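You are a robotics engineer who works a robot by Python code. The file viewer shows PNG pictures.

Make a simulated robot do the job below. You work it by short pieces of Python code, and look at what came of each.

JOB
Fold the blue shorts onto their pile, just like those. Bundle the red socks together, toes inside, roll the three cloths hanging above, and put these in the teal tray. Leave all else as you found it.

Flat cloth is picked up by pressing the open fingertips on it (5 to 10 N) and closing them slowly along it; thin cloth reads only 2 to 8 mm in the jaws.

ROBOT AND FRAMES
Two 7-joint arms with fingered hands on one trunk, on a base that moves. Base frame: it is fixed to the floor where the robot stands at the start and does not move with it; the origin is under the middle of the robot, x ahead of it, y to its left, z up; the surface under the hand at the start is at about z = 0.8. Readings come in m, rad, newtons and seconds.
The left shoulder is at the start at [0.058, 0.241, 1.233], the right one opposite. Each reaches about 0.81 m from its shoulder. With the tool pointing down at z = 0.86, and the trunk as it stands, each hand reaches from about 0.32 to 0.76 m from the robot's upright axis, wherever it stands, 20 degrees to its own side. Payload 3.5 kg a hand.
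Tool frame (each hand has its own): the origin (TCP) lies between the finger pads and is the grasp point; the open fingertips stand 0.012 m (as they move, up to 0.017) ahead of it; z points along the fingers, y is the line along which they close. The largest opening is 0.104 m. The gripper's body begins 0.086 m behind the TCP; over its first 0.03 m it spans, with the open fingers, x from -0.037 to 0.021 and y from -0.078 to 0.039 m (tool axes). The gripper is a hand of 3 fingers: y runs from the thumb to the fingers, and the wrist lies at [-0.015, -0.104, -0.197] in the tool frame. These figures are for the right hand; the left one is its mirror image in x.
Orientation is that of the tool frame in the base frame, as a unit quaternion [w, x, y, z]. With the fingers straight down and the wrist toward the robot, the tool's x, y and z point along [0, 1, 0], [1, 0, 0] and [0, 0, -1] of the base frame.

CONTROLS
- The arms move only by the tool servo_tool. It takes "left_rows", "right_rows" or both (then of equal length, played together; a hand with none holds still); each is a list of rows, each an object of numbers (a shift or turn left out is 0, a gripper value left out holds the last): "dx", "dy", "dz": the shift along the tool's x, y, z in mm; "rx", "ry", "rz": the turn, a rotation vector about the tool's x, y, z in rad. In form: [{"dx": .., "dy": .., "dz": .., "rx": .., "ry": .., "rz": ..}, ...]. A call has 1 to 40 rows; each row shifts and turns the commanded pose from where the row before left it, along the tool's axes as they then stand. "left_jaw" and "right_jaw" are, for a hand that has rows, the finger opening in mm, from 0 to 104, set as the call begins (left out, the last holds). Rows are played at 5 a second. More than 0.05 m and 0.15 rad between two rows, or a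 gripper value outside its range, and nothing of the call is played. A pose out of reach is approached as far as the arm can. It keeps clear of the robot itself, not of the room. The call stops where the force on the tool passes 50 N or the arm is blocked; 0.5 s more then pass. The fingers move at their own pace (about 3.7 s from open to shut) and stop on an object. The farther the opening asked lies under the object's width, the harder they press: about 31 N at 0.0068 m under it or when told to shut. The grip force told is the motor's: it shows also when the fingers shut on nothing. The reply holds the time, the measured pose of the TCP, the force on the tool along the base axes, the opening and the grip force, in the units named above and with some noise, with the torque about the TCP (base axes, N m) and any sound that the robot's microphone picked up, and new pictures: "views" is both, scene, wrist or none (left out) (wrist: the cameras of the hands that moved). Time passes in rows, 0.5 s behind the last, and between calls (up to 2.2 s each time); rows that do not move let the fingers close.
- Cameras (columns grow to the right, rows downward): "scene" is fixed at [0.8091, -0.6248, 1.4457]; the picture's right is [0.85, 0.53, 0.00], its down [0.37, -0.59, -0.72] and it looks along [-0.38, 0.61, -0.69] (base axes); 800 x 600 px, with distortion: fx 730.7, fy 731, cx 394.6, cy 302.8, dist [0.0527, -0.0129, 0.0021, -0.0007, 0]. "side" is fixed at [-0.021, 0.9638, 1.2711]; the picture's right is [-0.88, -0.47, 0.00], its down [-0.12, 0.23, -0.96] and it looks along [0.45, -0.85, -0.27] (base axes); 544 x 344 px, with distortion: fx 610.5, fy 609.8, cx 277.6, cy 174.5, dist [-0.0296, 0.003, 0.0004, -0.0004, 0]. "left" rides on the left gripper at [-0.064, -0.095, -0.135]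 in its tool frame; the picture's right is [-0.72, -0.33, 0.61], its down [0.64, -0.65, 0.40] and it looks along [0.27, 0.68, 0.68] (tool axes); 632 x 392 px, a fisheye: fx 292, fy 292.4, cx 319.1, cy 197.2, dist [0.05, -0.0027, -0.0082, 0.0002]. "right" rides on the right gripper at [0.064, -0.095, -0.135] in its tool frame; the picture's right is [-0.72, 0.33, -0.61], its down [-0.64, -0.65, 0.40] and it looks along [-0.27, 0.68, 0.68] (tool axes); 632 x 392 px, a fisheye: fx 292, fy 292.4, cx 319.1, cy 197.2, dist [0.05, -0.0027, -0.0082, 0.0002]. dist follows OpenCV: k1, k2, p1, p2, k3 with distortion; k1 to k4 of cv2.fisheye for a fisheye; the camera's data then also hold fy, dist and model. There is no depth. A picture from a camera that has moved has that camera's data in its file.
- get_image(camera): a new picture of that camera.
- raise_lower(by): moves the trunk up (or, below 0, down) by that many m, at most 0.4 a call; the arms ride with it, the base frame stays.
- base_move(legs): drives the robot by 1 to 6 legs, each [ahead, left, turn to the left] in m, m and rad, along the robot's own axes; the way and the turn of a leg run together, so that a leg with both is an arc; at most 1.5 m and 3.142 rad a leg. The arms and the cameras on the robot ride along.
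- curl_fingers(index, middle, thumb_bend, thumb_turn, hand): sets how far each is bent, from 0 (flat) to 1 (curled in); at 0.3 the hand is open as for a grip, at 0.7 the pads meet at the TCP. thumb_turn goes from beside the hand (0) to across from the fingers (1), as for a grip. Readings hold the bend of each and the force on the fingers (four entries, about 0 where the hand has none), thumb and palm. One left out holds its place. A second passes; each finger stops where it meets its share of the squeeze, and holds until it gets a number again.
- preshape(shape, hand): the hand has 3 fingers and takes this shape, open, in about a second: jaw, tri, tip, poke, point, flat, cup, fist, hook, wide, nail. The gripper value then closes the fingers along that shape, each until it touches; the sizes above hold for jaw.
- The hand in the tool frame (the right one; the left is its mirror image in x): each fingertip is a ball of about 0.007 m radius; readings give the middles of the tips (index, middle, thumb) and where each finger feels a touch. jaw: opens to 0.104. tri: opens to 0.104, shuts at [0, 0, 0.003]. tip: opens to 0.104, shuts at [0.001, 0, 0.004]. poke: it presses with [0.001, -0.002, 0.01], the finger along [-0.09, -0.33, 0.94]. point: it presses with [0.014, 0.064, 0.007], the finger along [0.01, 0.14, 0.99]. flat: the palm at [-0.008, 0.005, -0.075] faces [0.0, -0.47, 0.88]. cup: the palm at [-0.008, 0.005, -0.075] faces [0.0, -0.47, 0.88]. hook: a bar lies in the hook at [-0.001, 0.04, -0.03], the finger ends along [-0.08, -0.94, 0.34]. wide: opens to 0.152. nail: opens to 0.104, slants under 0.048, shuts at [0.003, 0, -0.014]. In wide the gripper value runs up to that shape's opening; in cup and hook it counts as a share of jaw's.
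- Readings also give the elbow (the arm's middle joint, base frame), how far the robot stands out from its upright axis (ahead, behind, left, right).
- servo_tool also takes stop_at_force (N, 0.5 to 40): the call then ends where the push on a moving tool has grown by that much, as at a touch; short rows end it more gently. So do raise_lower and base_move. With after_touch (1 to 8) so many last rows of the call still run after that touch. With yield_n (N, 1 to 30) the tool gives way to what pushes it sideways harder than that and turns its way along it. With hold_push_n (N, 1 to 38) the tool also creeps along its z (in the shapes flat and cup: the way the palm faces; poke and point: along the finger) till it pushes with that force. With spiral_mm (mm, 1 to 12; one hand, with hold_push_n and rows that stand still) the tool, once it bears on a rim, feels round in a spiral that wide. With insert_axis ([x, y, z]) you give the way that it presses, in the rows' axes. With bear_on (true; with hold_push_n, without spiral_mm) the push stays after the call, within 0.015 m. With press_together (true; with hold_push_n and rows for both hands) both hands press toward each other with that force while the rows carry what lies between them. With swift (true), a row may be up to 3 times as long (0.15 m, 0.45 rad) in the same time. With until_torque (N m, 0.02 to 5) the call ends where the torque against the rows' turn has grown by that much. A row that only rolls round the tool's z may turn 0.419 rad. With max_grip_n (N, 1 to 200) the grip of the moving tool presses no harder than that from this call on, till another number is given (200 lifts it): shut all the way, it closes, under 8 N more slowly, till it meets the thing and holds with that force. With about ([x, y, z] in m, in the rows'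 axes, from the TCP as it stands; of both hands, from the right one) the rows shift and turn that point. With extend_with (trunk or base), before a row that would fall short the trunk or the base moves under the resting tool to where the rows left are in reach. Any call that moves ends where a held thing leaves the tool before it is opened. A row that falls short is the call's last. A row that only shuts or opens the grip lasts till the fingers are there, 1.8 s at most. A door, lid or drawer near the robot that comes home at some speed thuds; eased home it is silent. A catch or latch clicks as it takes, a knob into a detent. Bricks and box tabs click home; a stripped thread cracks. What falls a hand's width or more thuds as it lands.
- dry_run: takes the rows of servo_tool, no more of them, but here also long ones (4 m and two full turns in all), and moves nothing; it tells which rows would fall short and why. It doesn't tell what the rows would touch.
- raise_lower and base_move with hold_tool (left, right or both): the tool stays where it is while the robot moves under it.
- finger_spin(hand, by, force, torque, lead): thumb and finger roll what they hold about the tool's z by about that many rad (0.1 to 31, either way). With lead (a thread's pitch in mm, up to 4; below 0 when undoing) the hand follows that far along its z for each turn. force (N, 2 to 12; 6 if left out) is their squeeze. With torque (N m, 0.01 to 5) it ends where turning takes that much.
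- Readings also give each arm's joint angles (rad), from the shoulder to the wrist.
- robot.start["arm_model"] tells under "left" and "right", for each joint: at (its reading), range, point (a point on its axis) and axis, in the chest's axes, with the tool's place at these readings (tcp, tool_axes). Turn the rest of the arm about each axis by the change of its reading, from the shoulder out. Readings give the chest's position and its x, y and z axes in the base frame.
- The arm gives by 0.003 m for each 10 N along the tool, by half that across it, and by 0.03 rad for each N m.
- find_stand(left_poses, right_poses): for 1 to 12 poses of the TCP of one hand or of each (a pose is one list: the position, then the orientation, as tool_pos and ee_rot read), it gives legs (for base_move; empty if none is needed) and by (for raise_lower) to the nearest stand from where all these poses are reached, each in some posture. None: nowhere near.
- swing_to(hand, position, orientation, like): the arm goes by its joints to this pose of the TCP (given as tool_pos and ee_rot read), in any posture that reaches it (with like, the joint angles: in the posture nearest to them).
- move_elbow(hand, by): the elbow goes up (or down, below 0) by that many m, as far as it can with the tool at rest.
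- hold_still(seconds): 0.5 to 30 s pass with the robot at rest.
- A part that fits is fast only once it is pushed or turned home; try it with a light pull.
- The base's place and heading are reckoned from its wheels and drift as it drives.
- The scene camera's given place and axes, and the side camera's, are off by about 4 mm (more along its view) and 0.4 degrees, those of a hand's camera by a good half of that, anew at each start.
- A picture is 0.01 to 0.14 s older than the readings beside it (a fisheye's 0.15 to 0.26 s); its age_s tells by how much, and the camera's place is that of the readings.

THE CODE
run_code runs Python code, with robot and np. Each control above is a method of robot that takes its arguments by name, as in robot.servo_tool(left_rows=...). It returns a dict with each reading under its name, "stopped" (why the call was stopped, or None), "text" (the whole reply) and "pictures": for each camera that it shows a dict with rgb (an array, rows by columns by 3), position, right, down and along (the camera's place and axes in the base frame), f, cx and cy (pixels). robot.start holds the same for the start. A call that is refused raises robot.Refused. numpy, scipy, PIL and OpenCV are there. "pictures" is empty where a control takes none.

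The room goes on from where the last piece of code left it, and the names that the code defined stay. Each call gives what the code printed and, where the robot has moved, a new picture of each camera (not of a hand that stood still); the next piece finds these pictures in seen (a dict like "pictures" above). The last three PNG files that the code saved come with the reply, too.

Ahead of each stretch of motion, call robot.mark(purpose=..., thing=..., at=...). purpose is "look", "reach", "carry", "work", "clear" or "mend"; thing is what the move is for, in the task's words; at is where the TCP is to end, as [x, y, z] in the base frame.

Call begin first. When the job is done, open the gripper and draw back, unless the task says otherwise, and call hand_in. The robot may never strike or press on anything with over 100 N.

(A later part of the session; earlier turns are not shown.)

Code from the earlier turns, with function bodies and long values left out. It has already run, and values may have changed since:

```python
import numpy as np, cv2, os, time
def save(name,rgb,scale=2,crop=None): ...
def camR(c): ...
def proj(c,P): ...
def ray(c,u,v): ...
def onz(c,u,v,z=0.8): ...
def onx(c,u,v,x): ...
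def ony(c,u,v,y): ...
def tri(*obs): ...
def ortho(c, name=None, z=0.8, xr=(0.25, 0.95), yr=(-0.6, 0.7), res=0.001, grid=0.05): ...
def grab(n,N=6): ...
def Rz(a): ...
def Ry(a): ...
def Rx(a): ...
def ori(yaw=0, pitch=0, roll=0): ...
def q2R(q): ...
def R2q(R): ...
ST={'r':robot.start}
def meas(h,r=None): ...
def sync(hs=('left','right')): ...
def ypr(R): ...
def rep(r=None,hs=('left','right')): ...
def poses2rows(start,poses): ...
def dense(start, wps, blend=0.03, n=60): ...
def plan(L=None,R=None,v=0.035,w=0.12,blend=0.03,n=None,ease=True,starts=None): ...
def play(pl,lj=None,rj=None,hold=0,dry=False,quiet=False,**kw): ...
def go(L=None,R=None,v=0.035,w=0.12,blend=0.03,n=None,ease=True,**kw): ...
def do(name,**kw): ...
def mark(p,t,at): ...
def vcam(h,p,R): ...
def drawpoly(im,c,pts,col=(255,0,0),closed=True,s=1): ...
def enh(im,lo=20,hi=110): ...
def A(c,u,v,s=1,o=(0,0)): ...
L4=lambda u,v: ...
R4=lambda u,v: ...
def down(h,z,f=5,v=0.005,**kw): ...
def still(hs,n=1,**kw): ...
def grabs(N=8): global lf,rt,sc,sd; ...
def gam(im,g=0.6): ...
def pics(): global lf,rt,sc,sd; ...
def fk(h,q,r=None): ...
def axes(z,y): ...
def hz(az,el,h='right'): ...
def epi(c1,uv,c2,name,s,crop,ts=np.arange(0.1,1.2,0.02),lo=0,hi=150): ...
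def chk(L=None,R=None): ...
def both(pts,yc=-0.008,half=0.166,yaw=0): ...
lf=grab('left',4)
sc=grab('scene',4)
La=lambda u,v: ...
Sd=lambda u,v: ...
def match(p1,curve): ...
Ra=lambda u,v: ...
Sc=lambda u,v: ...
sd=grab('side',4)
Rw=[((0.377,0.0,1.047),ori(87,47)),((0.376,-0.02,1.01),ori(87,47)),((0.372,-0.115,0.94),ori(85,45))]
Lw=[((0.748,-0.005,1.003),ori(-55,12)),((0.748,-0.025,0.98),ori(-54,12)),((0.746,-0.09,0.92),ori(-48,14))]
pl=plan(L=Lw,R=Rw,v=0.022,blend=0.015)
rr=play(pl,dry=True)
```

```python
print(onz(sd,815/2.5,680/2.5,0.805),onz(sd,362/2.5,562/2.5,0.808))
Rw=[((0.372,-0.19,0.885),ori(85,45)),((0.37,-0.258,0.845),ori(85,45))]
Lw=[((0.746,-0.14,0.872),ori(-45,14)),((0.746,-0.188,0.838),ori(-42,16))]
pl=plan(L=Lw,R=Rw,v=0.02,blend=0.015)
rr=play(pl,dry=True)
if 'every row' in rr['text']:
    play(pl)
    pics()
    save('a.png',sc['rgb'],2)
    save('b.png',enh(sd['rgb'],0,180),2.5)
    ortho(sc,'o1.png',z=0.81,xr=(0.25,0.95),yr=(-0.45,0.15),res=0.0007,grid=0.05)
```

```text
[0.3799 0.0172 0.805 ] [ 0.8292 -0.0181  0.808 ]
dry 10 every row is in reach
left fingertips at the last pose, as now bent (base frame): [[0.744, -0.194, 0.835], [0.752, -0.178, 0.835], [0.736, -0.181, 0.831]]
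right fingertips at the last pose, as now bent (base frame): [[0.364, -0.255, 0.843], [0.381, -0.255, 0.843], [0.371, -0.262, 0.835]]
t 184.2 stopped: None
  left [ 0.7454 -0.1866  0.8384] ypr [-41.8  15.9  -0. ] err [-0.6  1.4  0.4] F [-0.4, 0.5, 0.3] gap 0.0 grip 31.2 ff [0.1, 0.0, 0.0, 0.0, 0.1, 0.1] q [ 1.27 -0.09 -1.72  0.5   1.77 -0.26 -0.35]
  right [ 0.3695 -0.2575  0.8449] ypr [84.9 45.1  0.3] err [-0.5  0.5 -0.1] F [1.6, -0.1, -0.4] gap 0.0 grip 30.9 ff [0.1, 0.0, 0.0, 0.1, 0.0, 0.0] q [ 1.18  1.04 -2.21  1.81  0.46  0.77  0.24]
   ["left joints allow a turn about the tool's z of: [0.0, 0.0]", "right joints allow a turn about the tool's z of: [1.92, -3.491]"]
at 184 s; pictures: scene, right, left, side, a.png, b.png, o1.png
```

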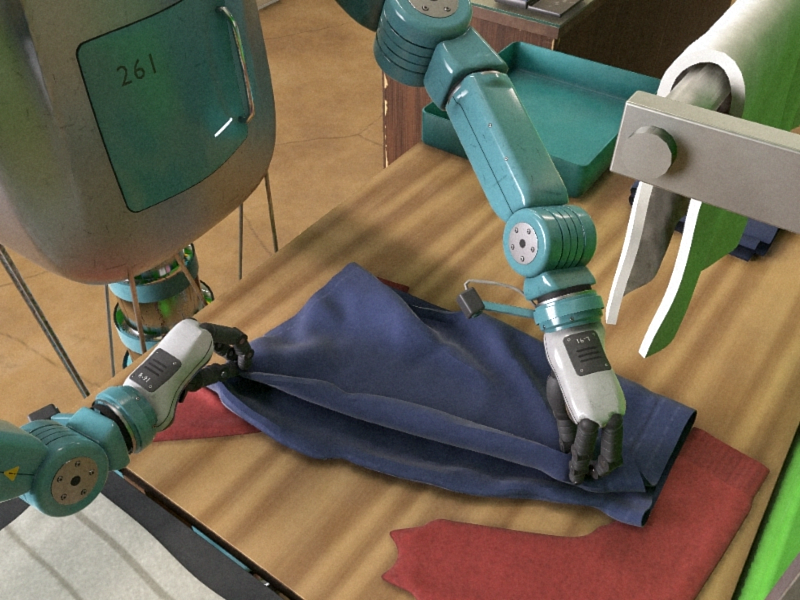

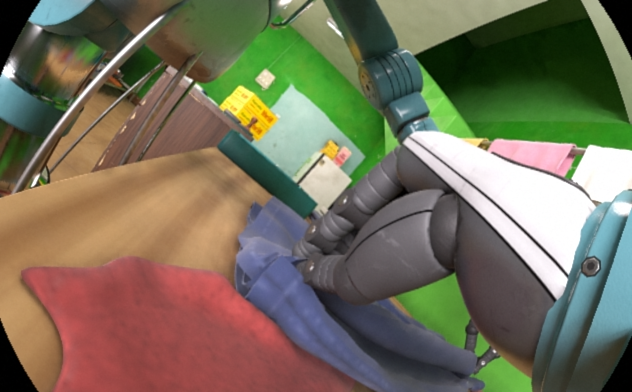

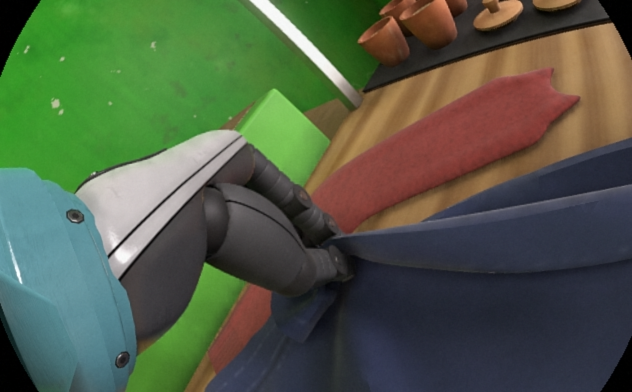

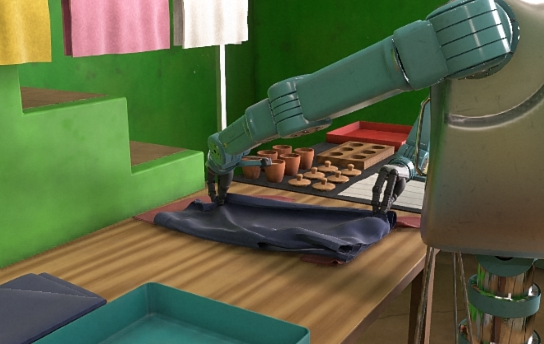

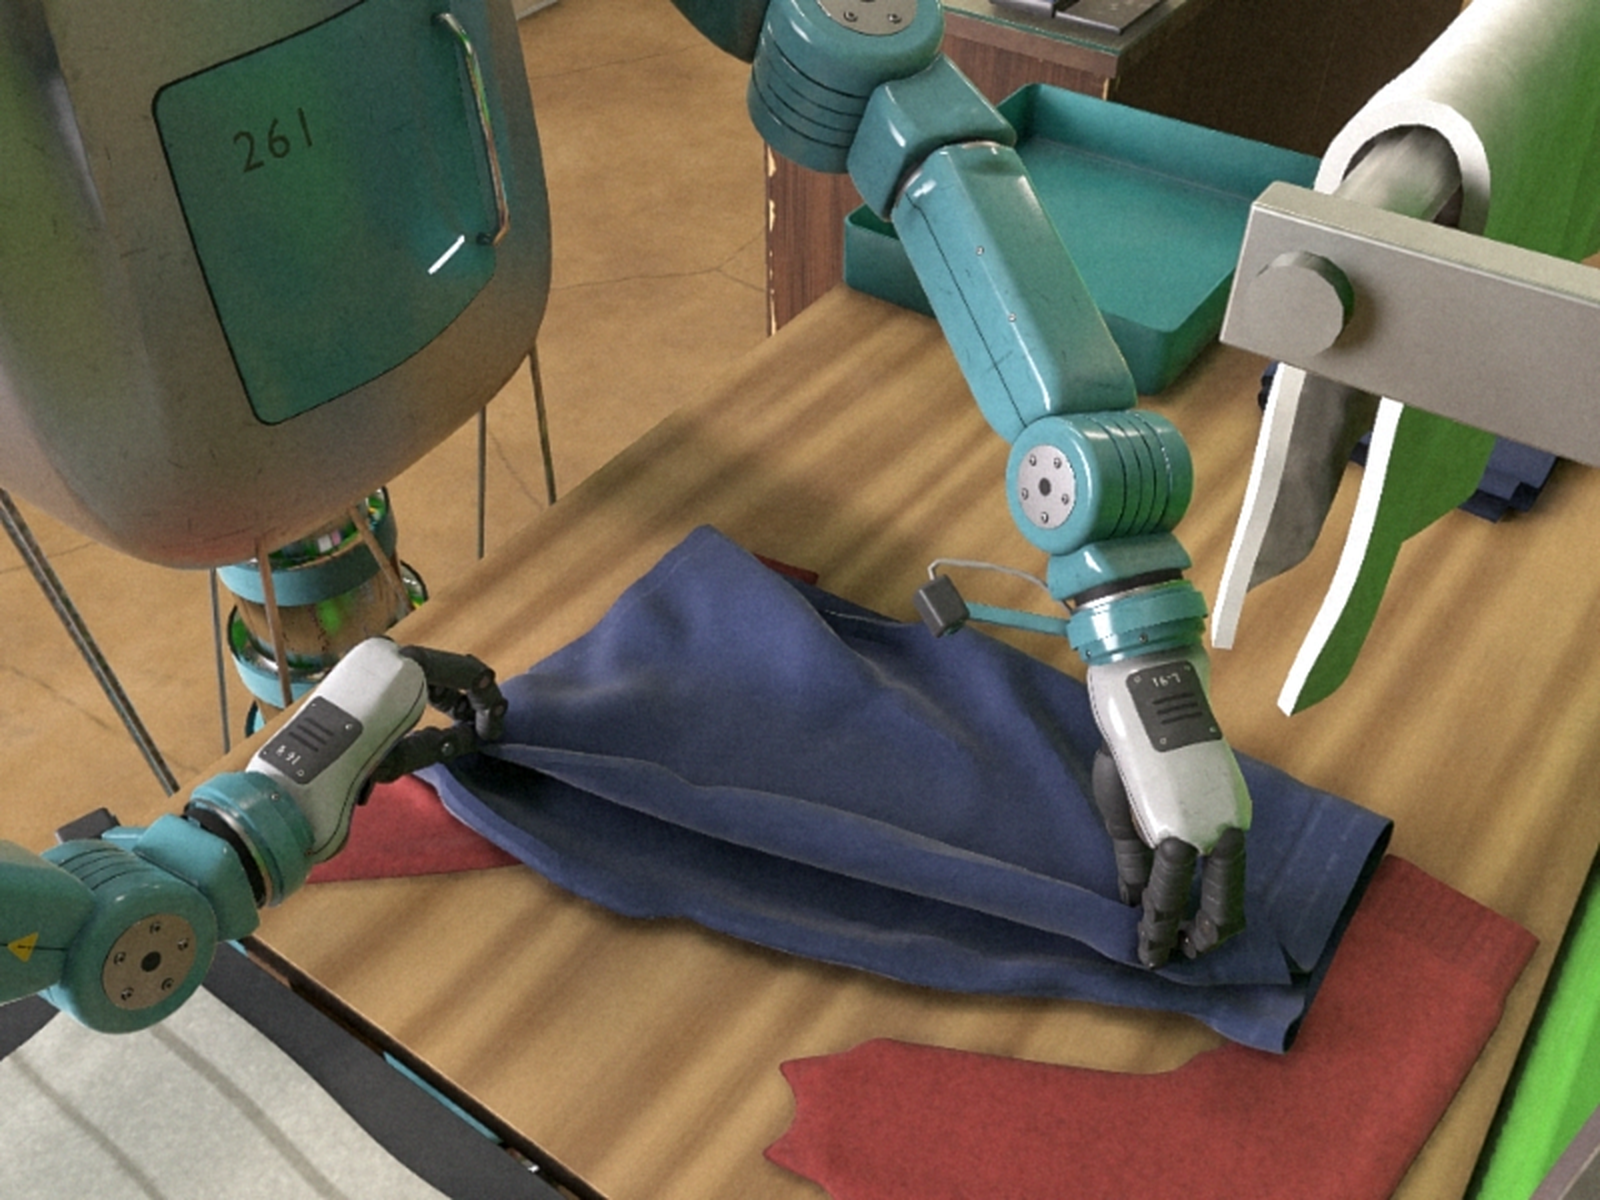

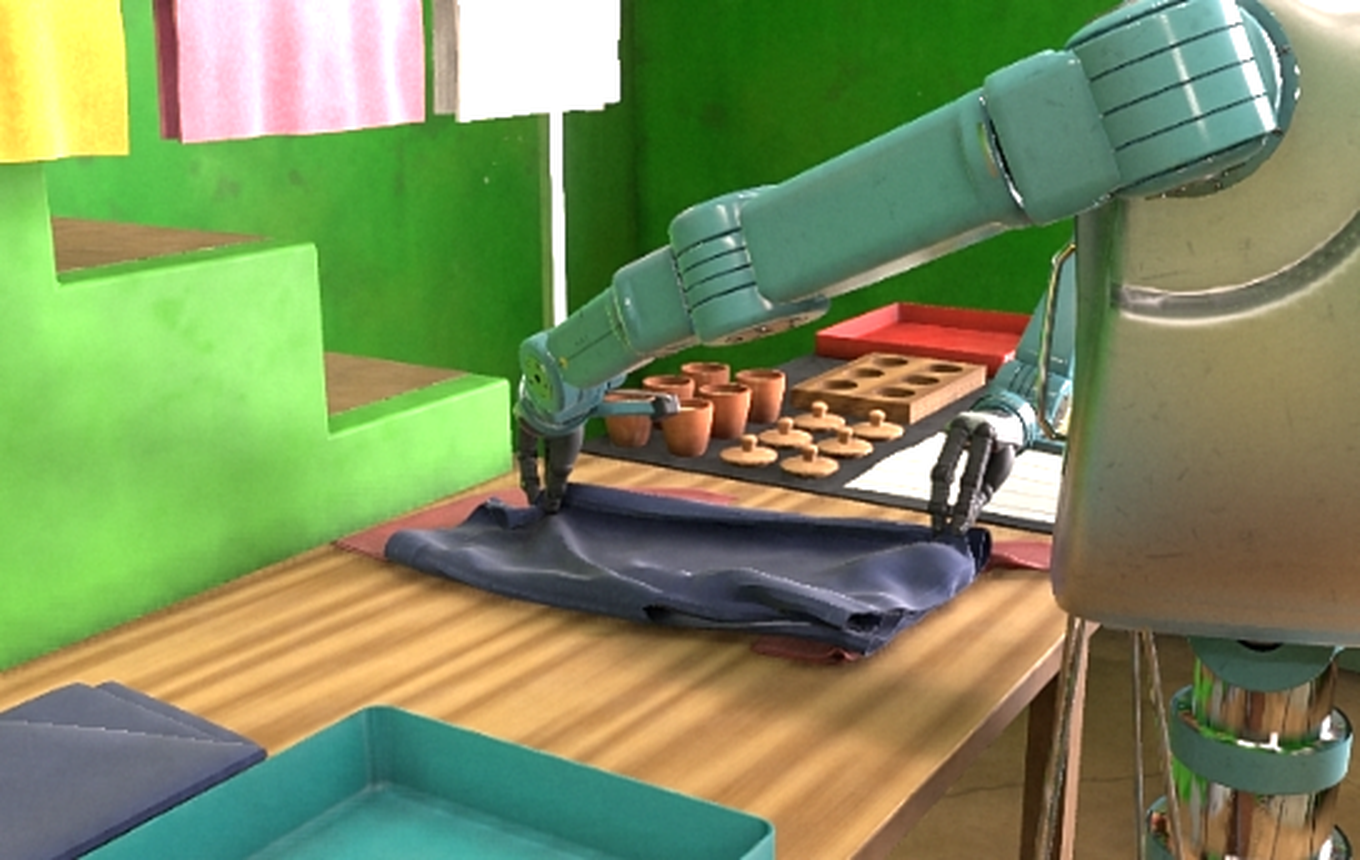

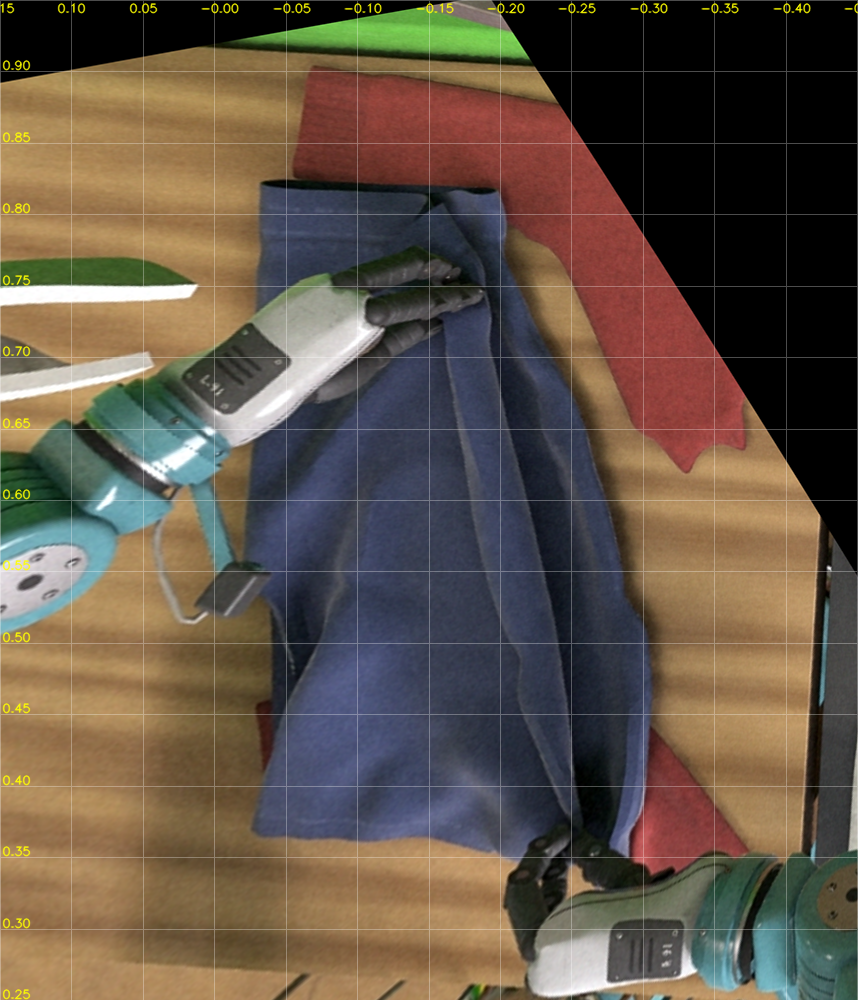

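```python
mark('clear','blue shorts',(0.73,-0.17,0.90))
go(L=[((0.744,-0.192,0.832),ori(-42,16))],R=[((0.374,-0.268,0.842),ori(85,45))],n=2,ease=False,hold=3,lj=28,rj=28,quiet=True)
pl=plan(L=[((0.742,-0.19,0.87),ori(-42,16)),((0.70,-0.15,0.905),ori(-42,16))],R=[((0.374,-0.305,0.875),ori(85,45)),((0.40,-0.31,0.92),ori(70,35))],v=0.025)
play(pl)
pics()
save('a.png',sc['rgb'],2)
save('b.png',enh(sd['rgb'],0,180),4,(100,150,460,300))
ortho(sc,'o1.png',z=0.82,xr=(0.25,0.95),yr=(-0.45,0.15),res=0.0007,grid=0.05)
```

```text
t 187.4 stopped: None
  left [ 0.699  -0.1496  0.9056] ypr [-41.8  16.    0. ] err [-1.   0.4  0.6] F [0.8, 0.1, 0.0] gap 0.0289 grip 0.0 ff [0.1, 0.1, 0.0, 0.1, 0.0, 0.0] q [ 1.43  0.3  -1.76  1.28  0.81 -0.42  0.74]
  right [ 0.3996 -0.3096  0.9205] ypr [70.1 34.8  0.1] err [-0.4  0.4  0.5] F [0.0, -0.9, -0.6] gap 0.027 grip 0.0 ff [0.0, 0.0, 0.0, 0.0, 0.0, 0.1] q [ 1.36  1.44 -2.11  2.18  0.26  0.39  0.58]
   ["left joints allow a turn about the tool's z of: [0.0, -1.92]", "right joints allow a turn about the tool's z of: [0.175, -3.316]"]
at 187 s; pictures: scene, right, left, side, a.png, b.png, o1.png
```

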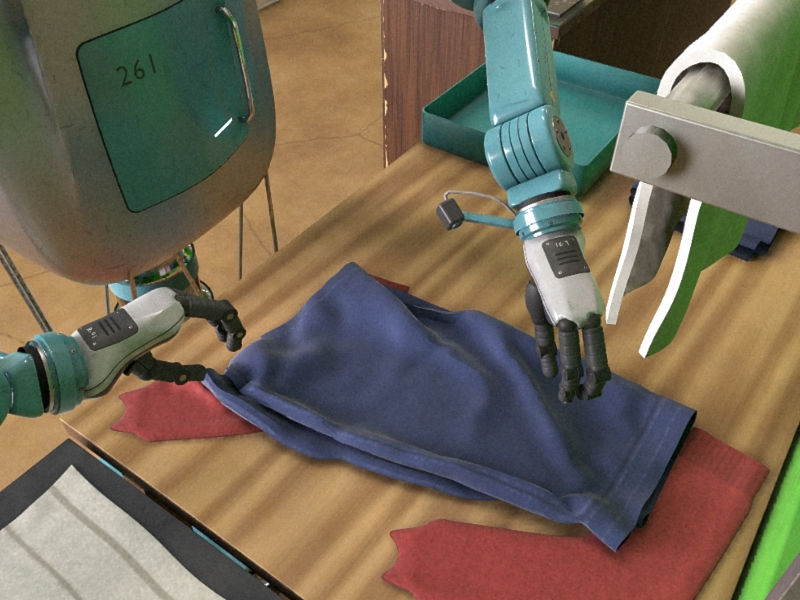

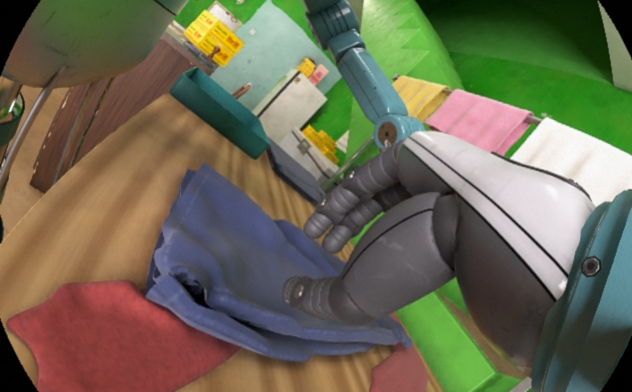

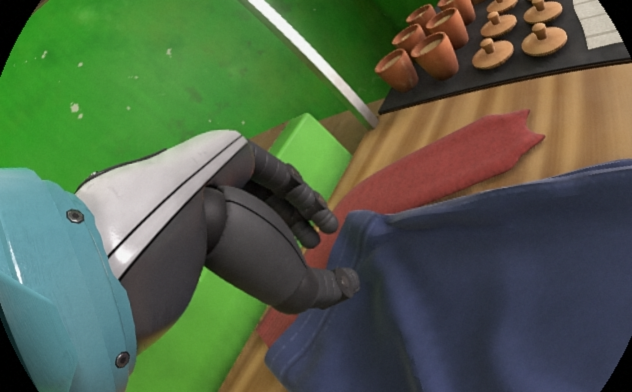

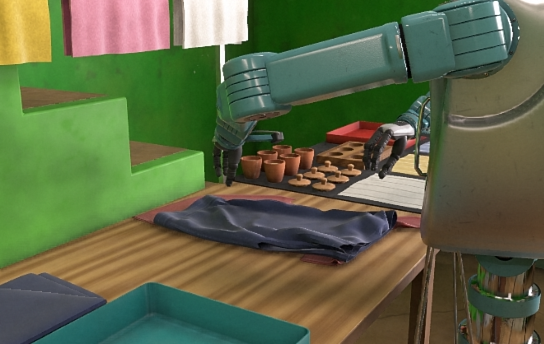

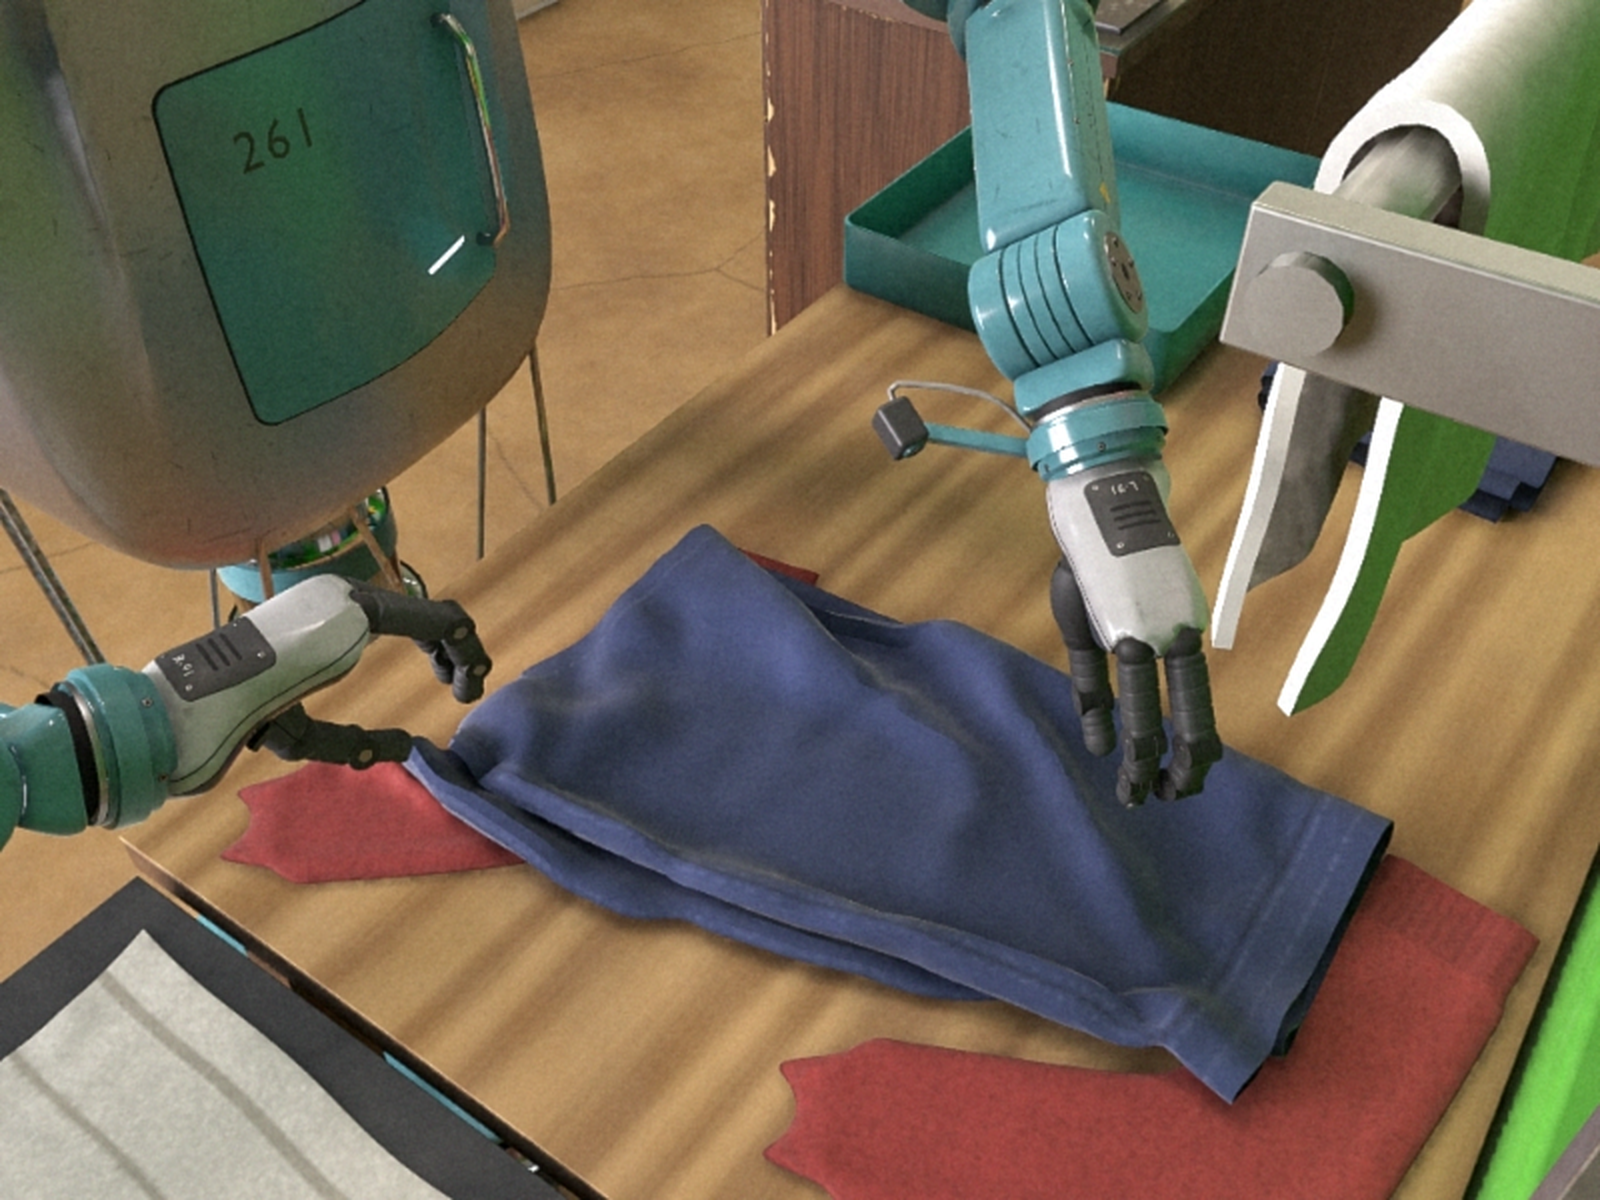

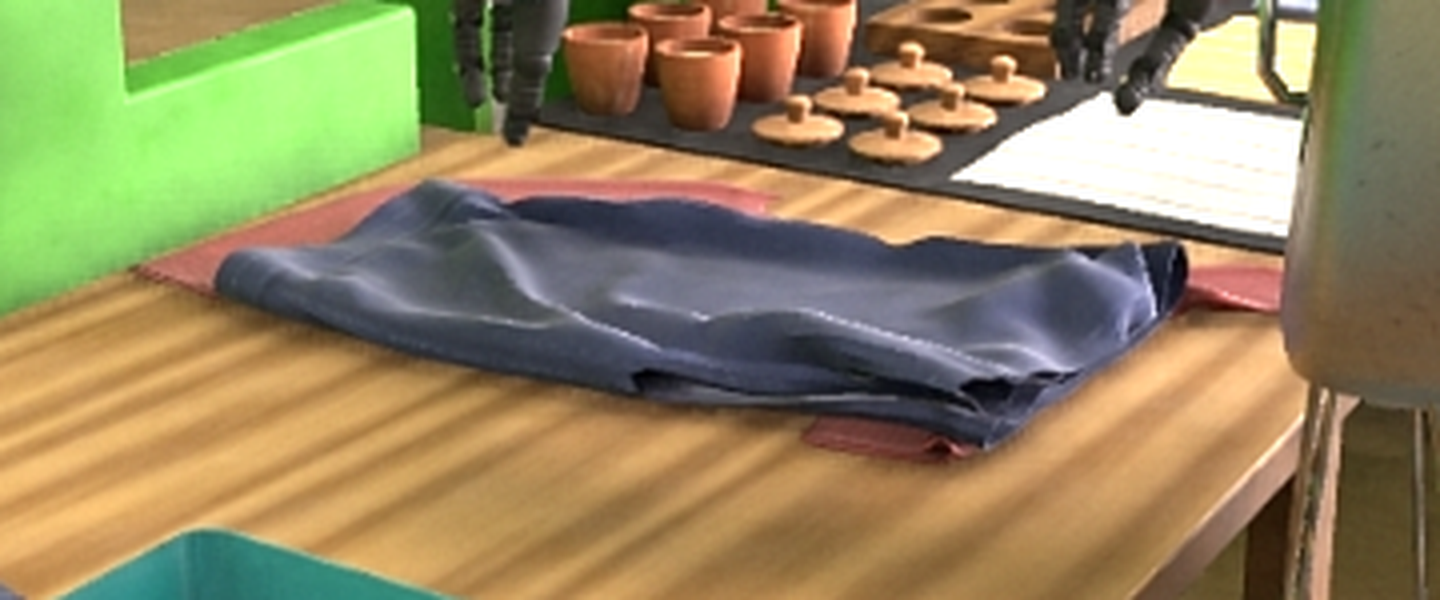

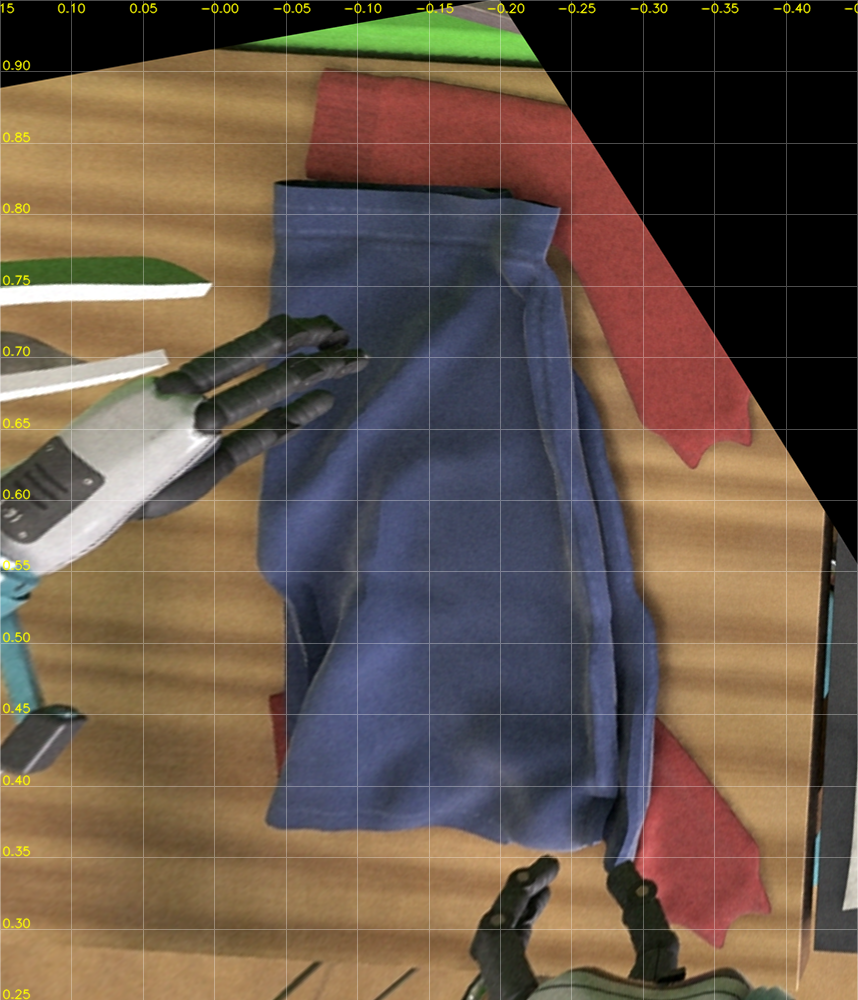

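```python
rt=grab('right',4);lf=grab('left',4);sc=grab('scene',4)
save('a.png',enh(rt['rgb'],0,190),5,(120,150,430,392))
save('b.png',enh(lf['rgb'],0,160),3.5,(250,130,632,392))
save('c.png',enh(sc['rgb'],0,170),3.2,(190,240,710,570))
```

```text
at 187 s; pictures: a.png, b.png, c.png
```

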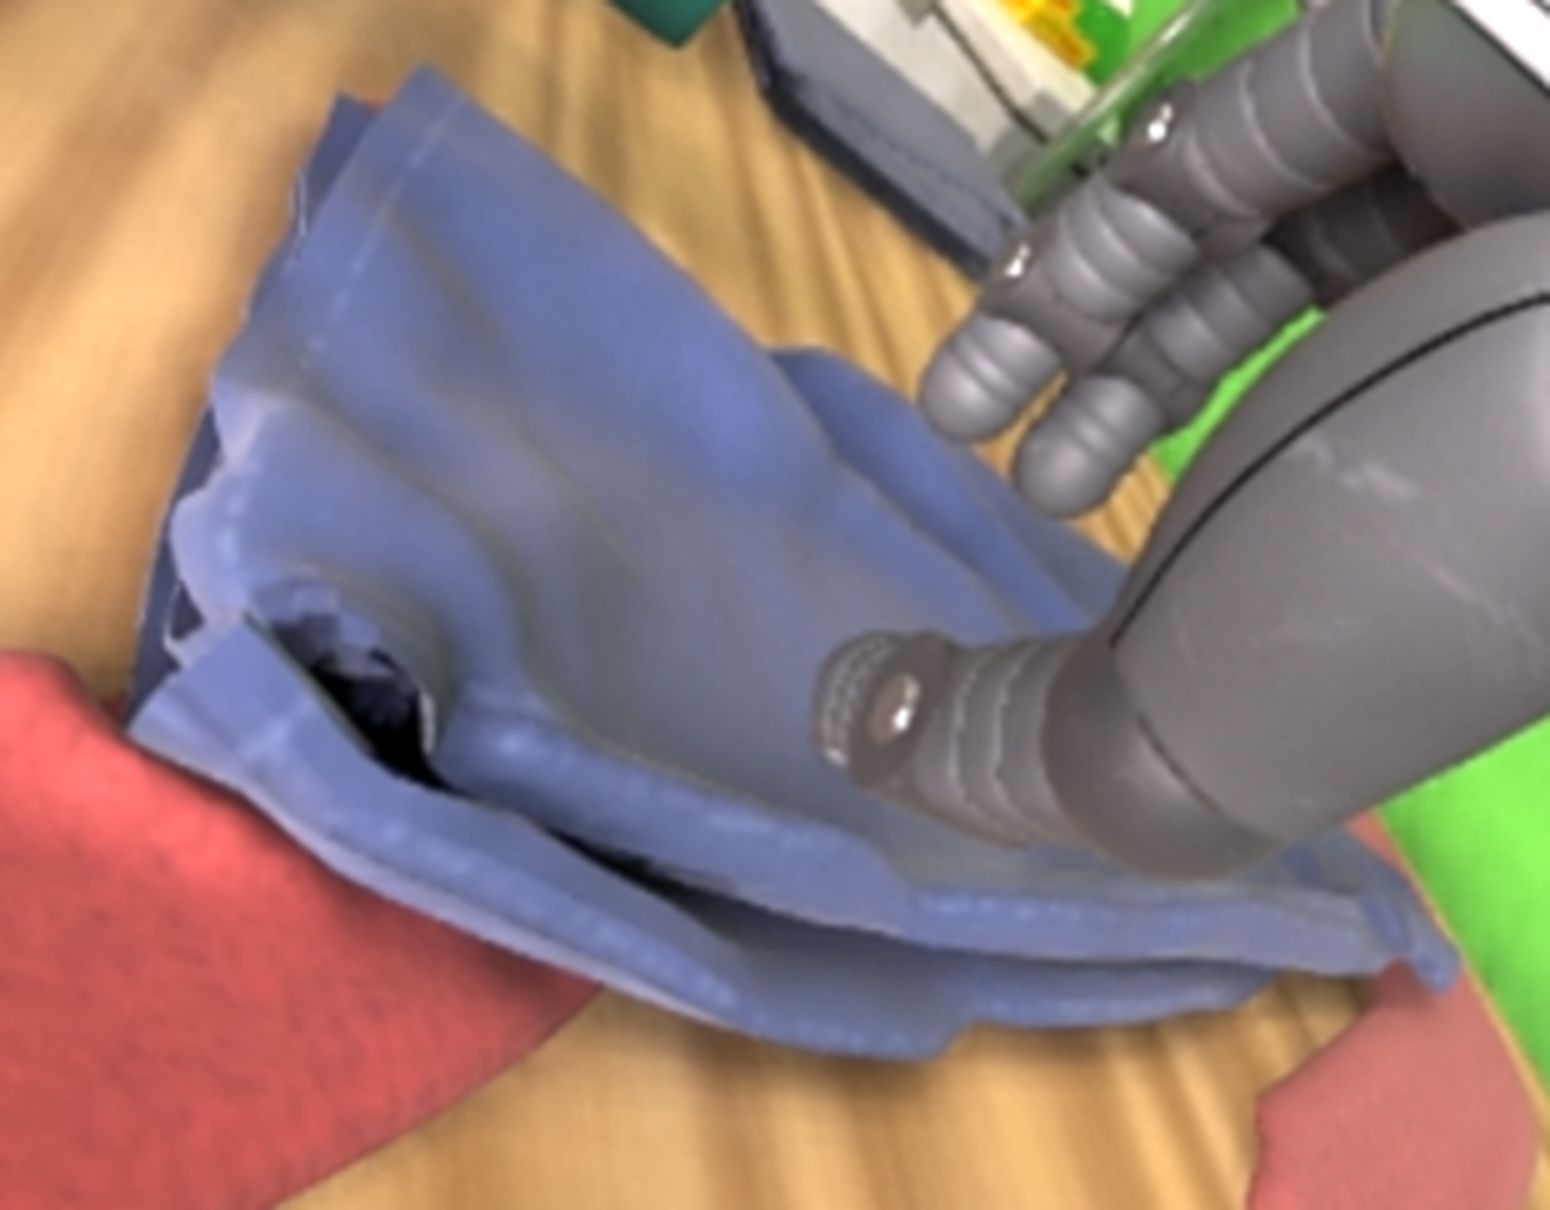

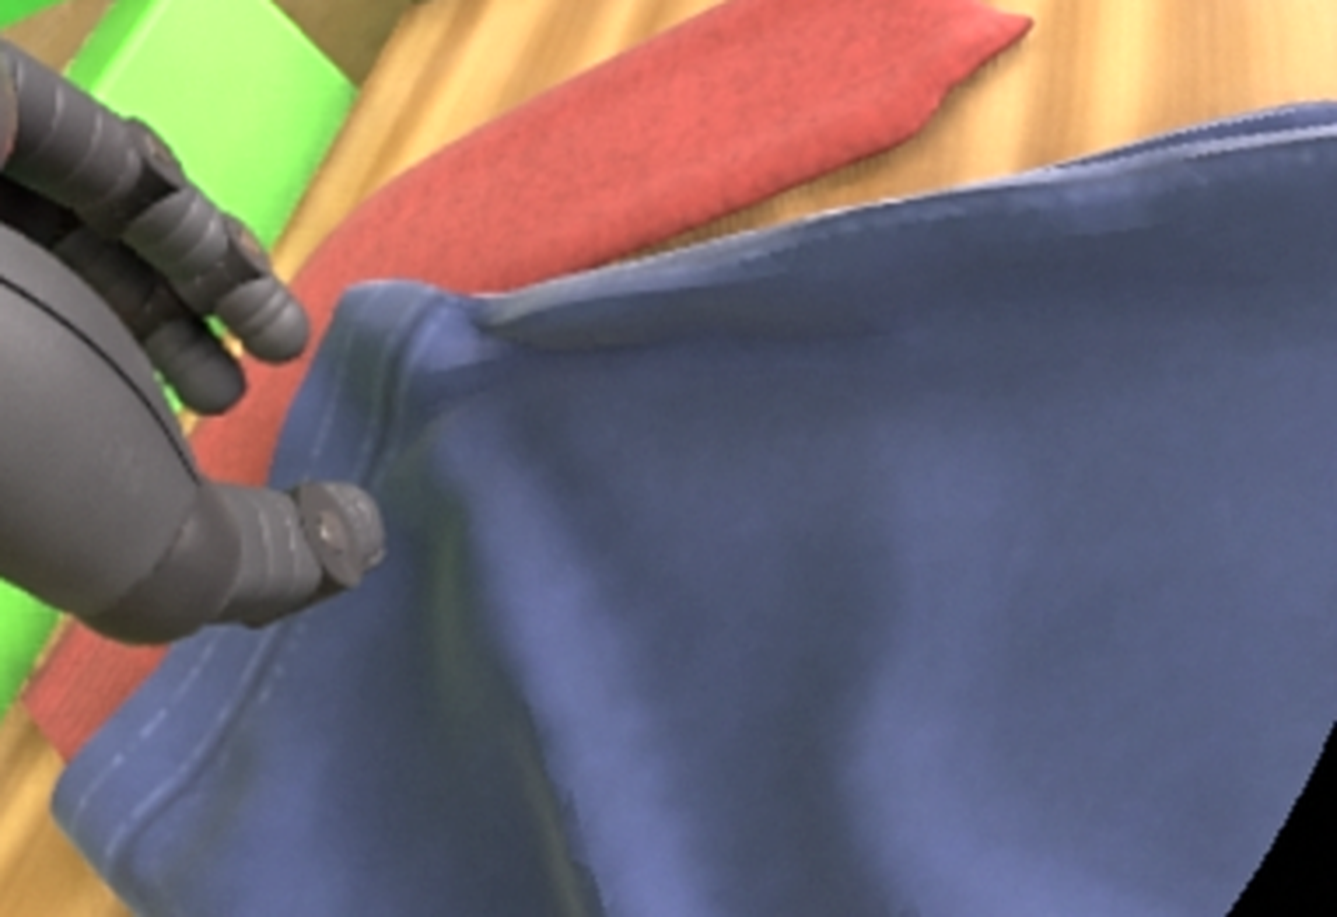

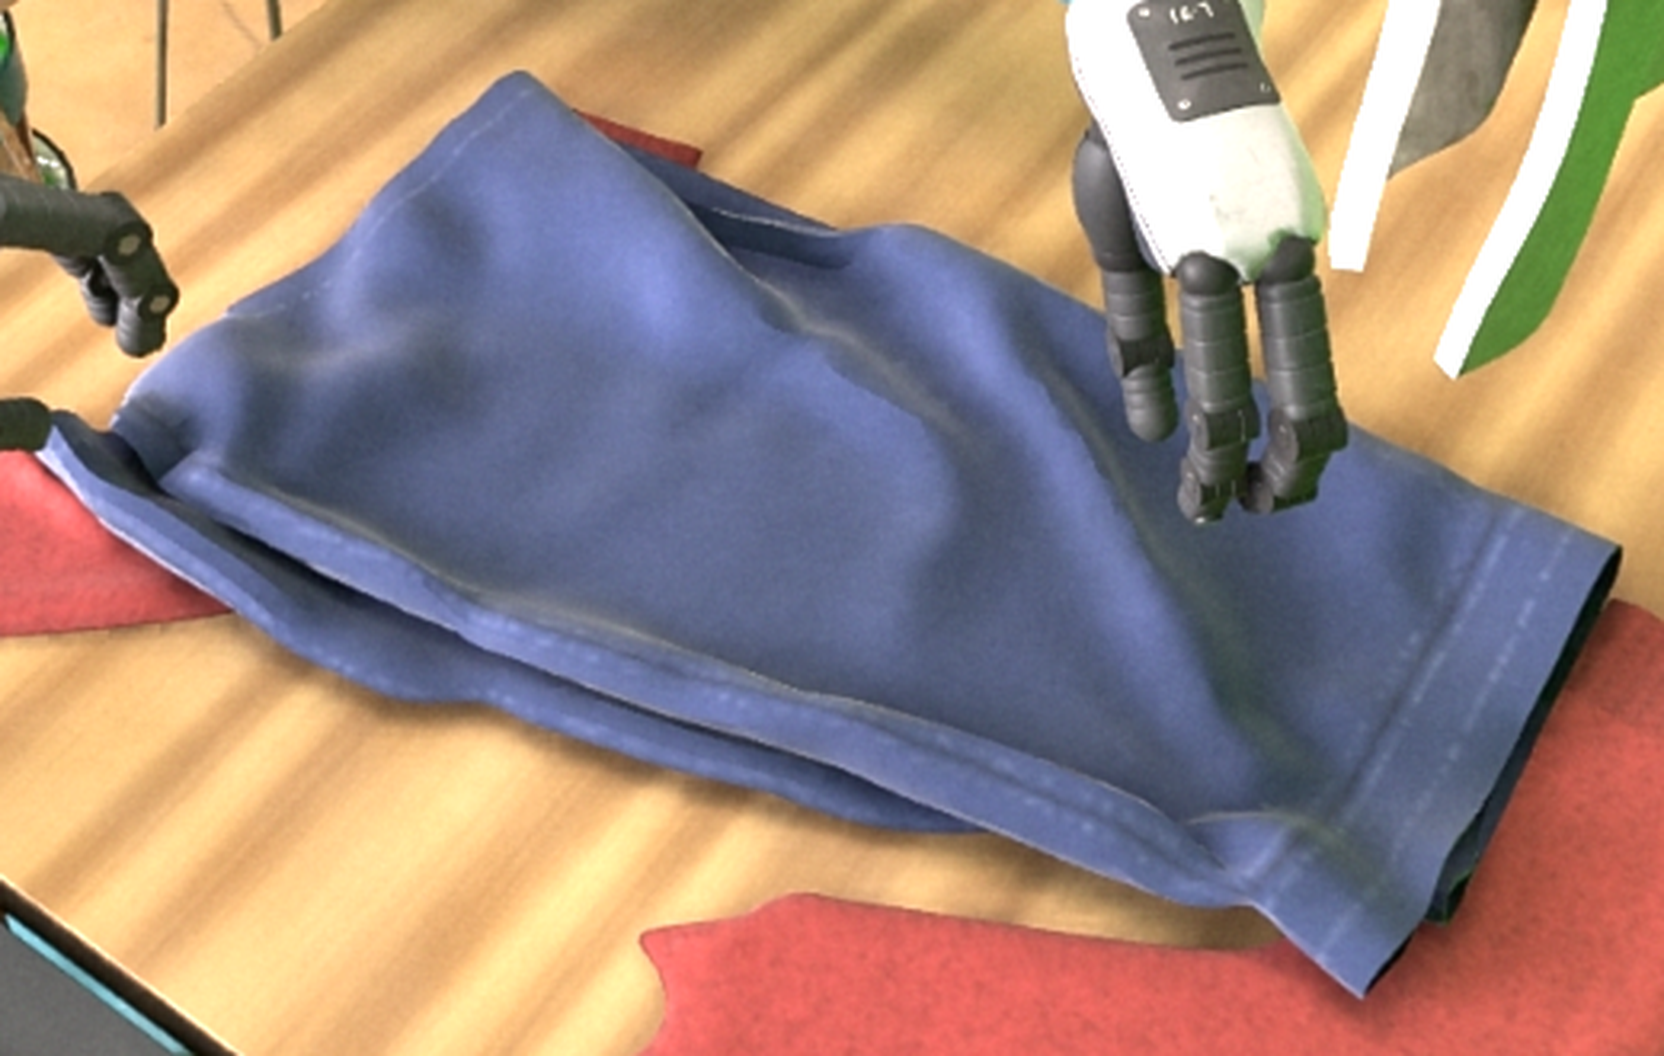

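```python
def tips(h,r=None):
    r=r or ST['r'];p=np.array(r[h+'_tool_pos']);R=q2R(r[h+'_ee_rot'])
    return p+np.array(r[h+'_fingertips'])@R.T
RL=ori(-78,20);RR=ori(75,20)
pl=plan(L=[((0.60,-0.07,0.905),ori(-68,19)),((0.558,-0.04,0.872),RL)],R=[((0.51,-0.295,0.91),ori(74,24)),((0.547,-0.287,0.875),RR)],v=0.03)
rr=play(pl,dry=True)
if 'every row' in rr['text']:
    mark('reach','blue shorts',(0.558,-0.04,0.825))
    play(pl,lj=60,rj=60)
    for h in ('left','right'): print(h,ST['r'][h+'_fingertips'],tips(h).round(4))
    pics()
    def dots(c,P,col=(255,255,0),r=2):
        im=np.array(c['rgb']).copy()
        for q in proj(c,np.array(P)): cv2.circle(im,(int(round(q[0])),int(round(q[1]))),r,col,-1)
        return im
    P=[]
    for h in ('left','right'):
        t=tips(h);t=t-[0,0,t[2,2]-0.8085];P+=list(t)
    P=np.array(P);print(P.round(4))
    save('a.png',dots(sc,P),3,(190,200,710,570))
    save('b.png',enh(dots(lf,P),0,200),2.2)
    save('c.png',enh(dots(rt,P),0,200),2.2)
```

```text
dry 8 every row is in reach
left fingertips at the last pose, as now bent (base frame): [[0.556, -0.061, 0.876], [0.572, -0.057, 0.876], [0.553, -0.02, 0.862]]
right fingertips at the last pose, as now bent (base frame): [[0.546, -0.265, 0.878], [0.563, -0.269, 0.878], [0.542, -0.306, 0.864]]
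t 189.4 stopped: None
  left [ 0.5568 -0.0396  0.8731] ypr [-78.   19.9   0.1] err [-1.2  0.4  1.1] F [1.1, 0.1, 0.2] gap 0.0585 grip 0.2 ff [0.1, 0.1, 0.1, 0.1, 0.0, 0.0] q [ 1.74  0.59 -2.45  1.61  0.64  0.39  0.72]
  right [ 0.5467 -0.2871  0.8752] ypr [75.  19.9  0.3] err [-0.3 -0.1  0.2] F [0.1, -0.2, -0.5] gap 0.0596 grip 0.1 ff [0.1, 0.0, 0.0, 0.0, 0.0, 0.0] q [ 1.64  0.88 -2.26  1.66  0.08  0.4   1.1 ]
   ["left joints allow a turn about the tool's z of: [4.712, -3.316]", "right joints allow a turn about the tool's z of: [3.316, -4.712]"]
left [[-0.0057, 0.0367, 0.0034], [0.0107, 0.0364, 0.004], [-0.0001, -0.0384, 0.003]] [[ 0.5586 -0.0757  0.8824]
 [ 0.5747 -0.0722  0.8818]
 [ 0.5494 -0.0053  0.8572]]
right [[0.0062, 0.0372, 0.0039], [-0.0114, 0.0371, 0.0035], [0.0002, -0.0377, 0.0033]] [[ 0.5502 -0.2504  0.8843]
 [ 0.5671 -0.2552  0.8845]
 [ 0.5375 -0.3202  0.8592]]
[[ 0.5586 -0.0757  0.8337]
 [ 0.5747 -0.0722  0.8331]
 [ 0.5494 -0.0053  0.8085]
 [ 0.5502 -0.2504  0.8335]
 [ 0.5671 -0.2552  0.8338]
 [ 0.5375 -0.3202  0.8085]]
at 189 s; pictures: scene, right, left, side, a.png, b.png, c.png
```

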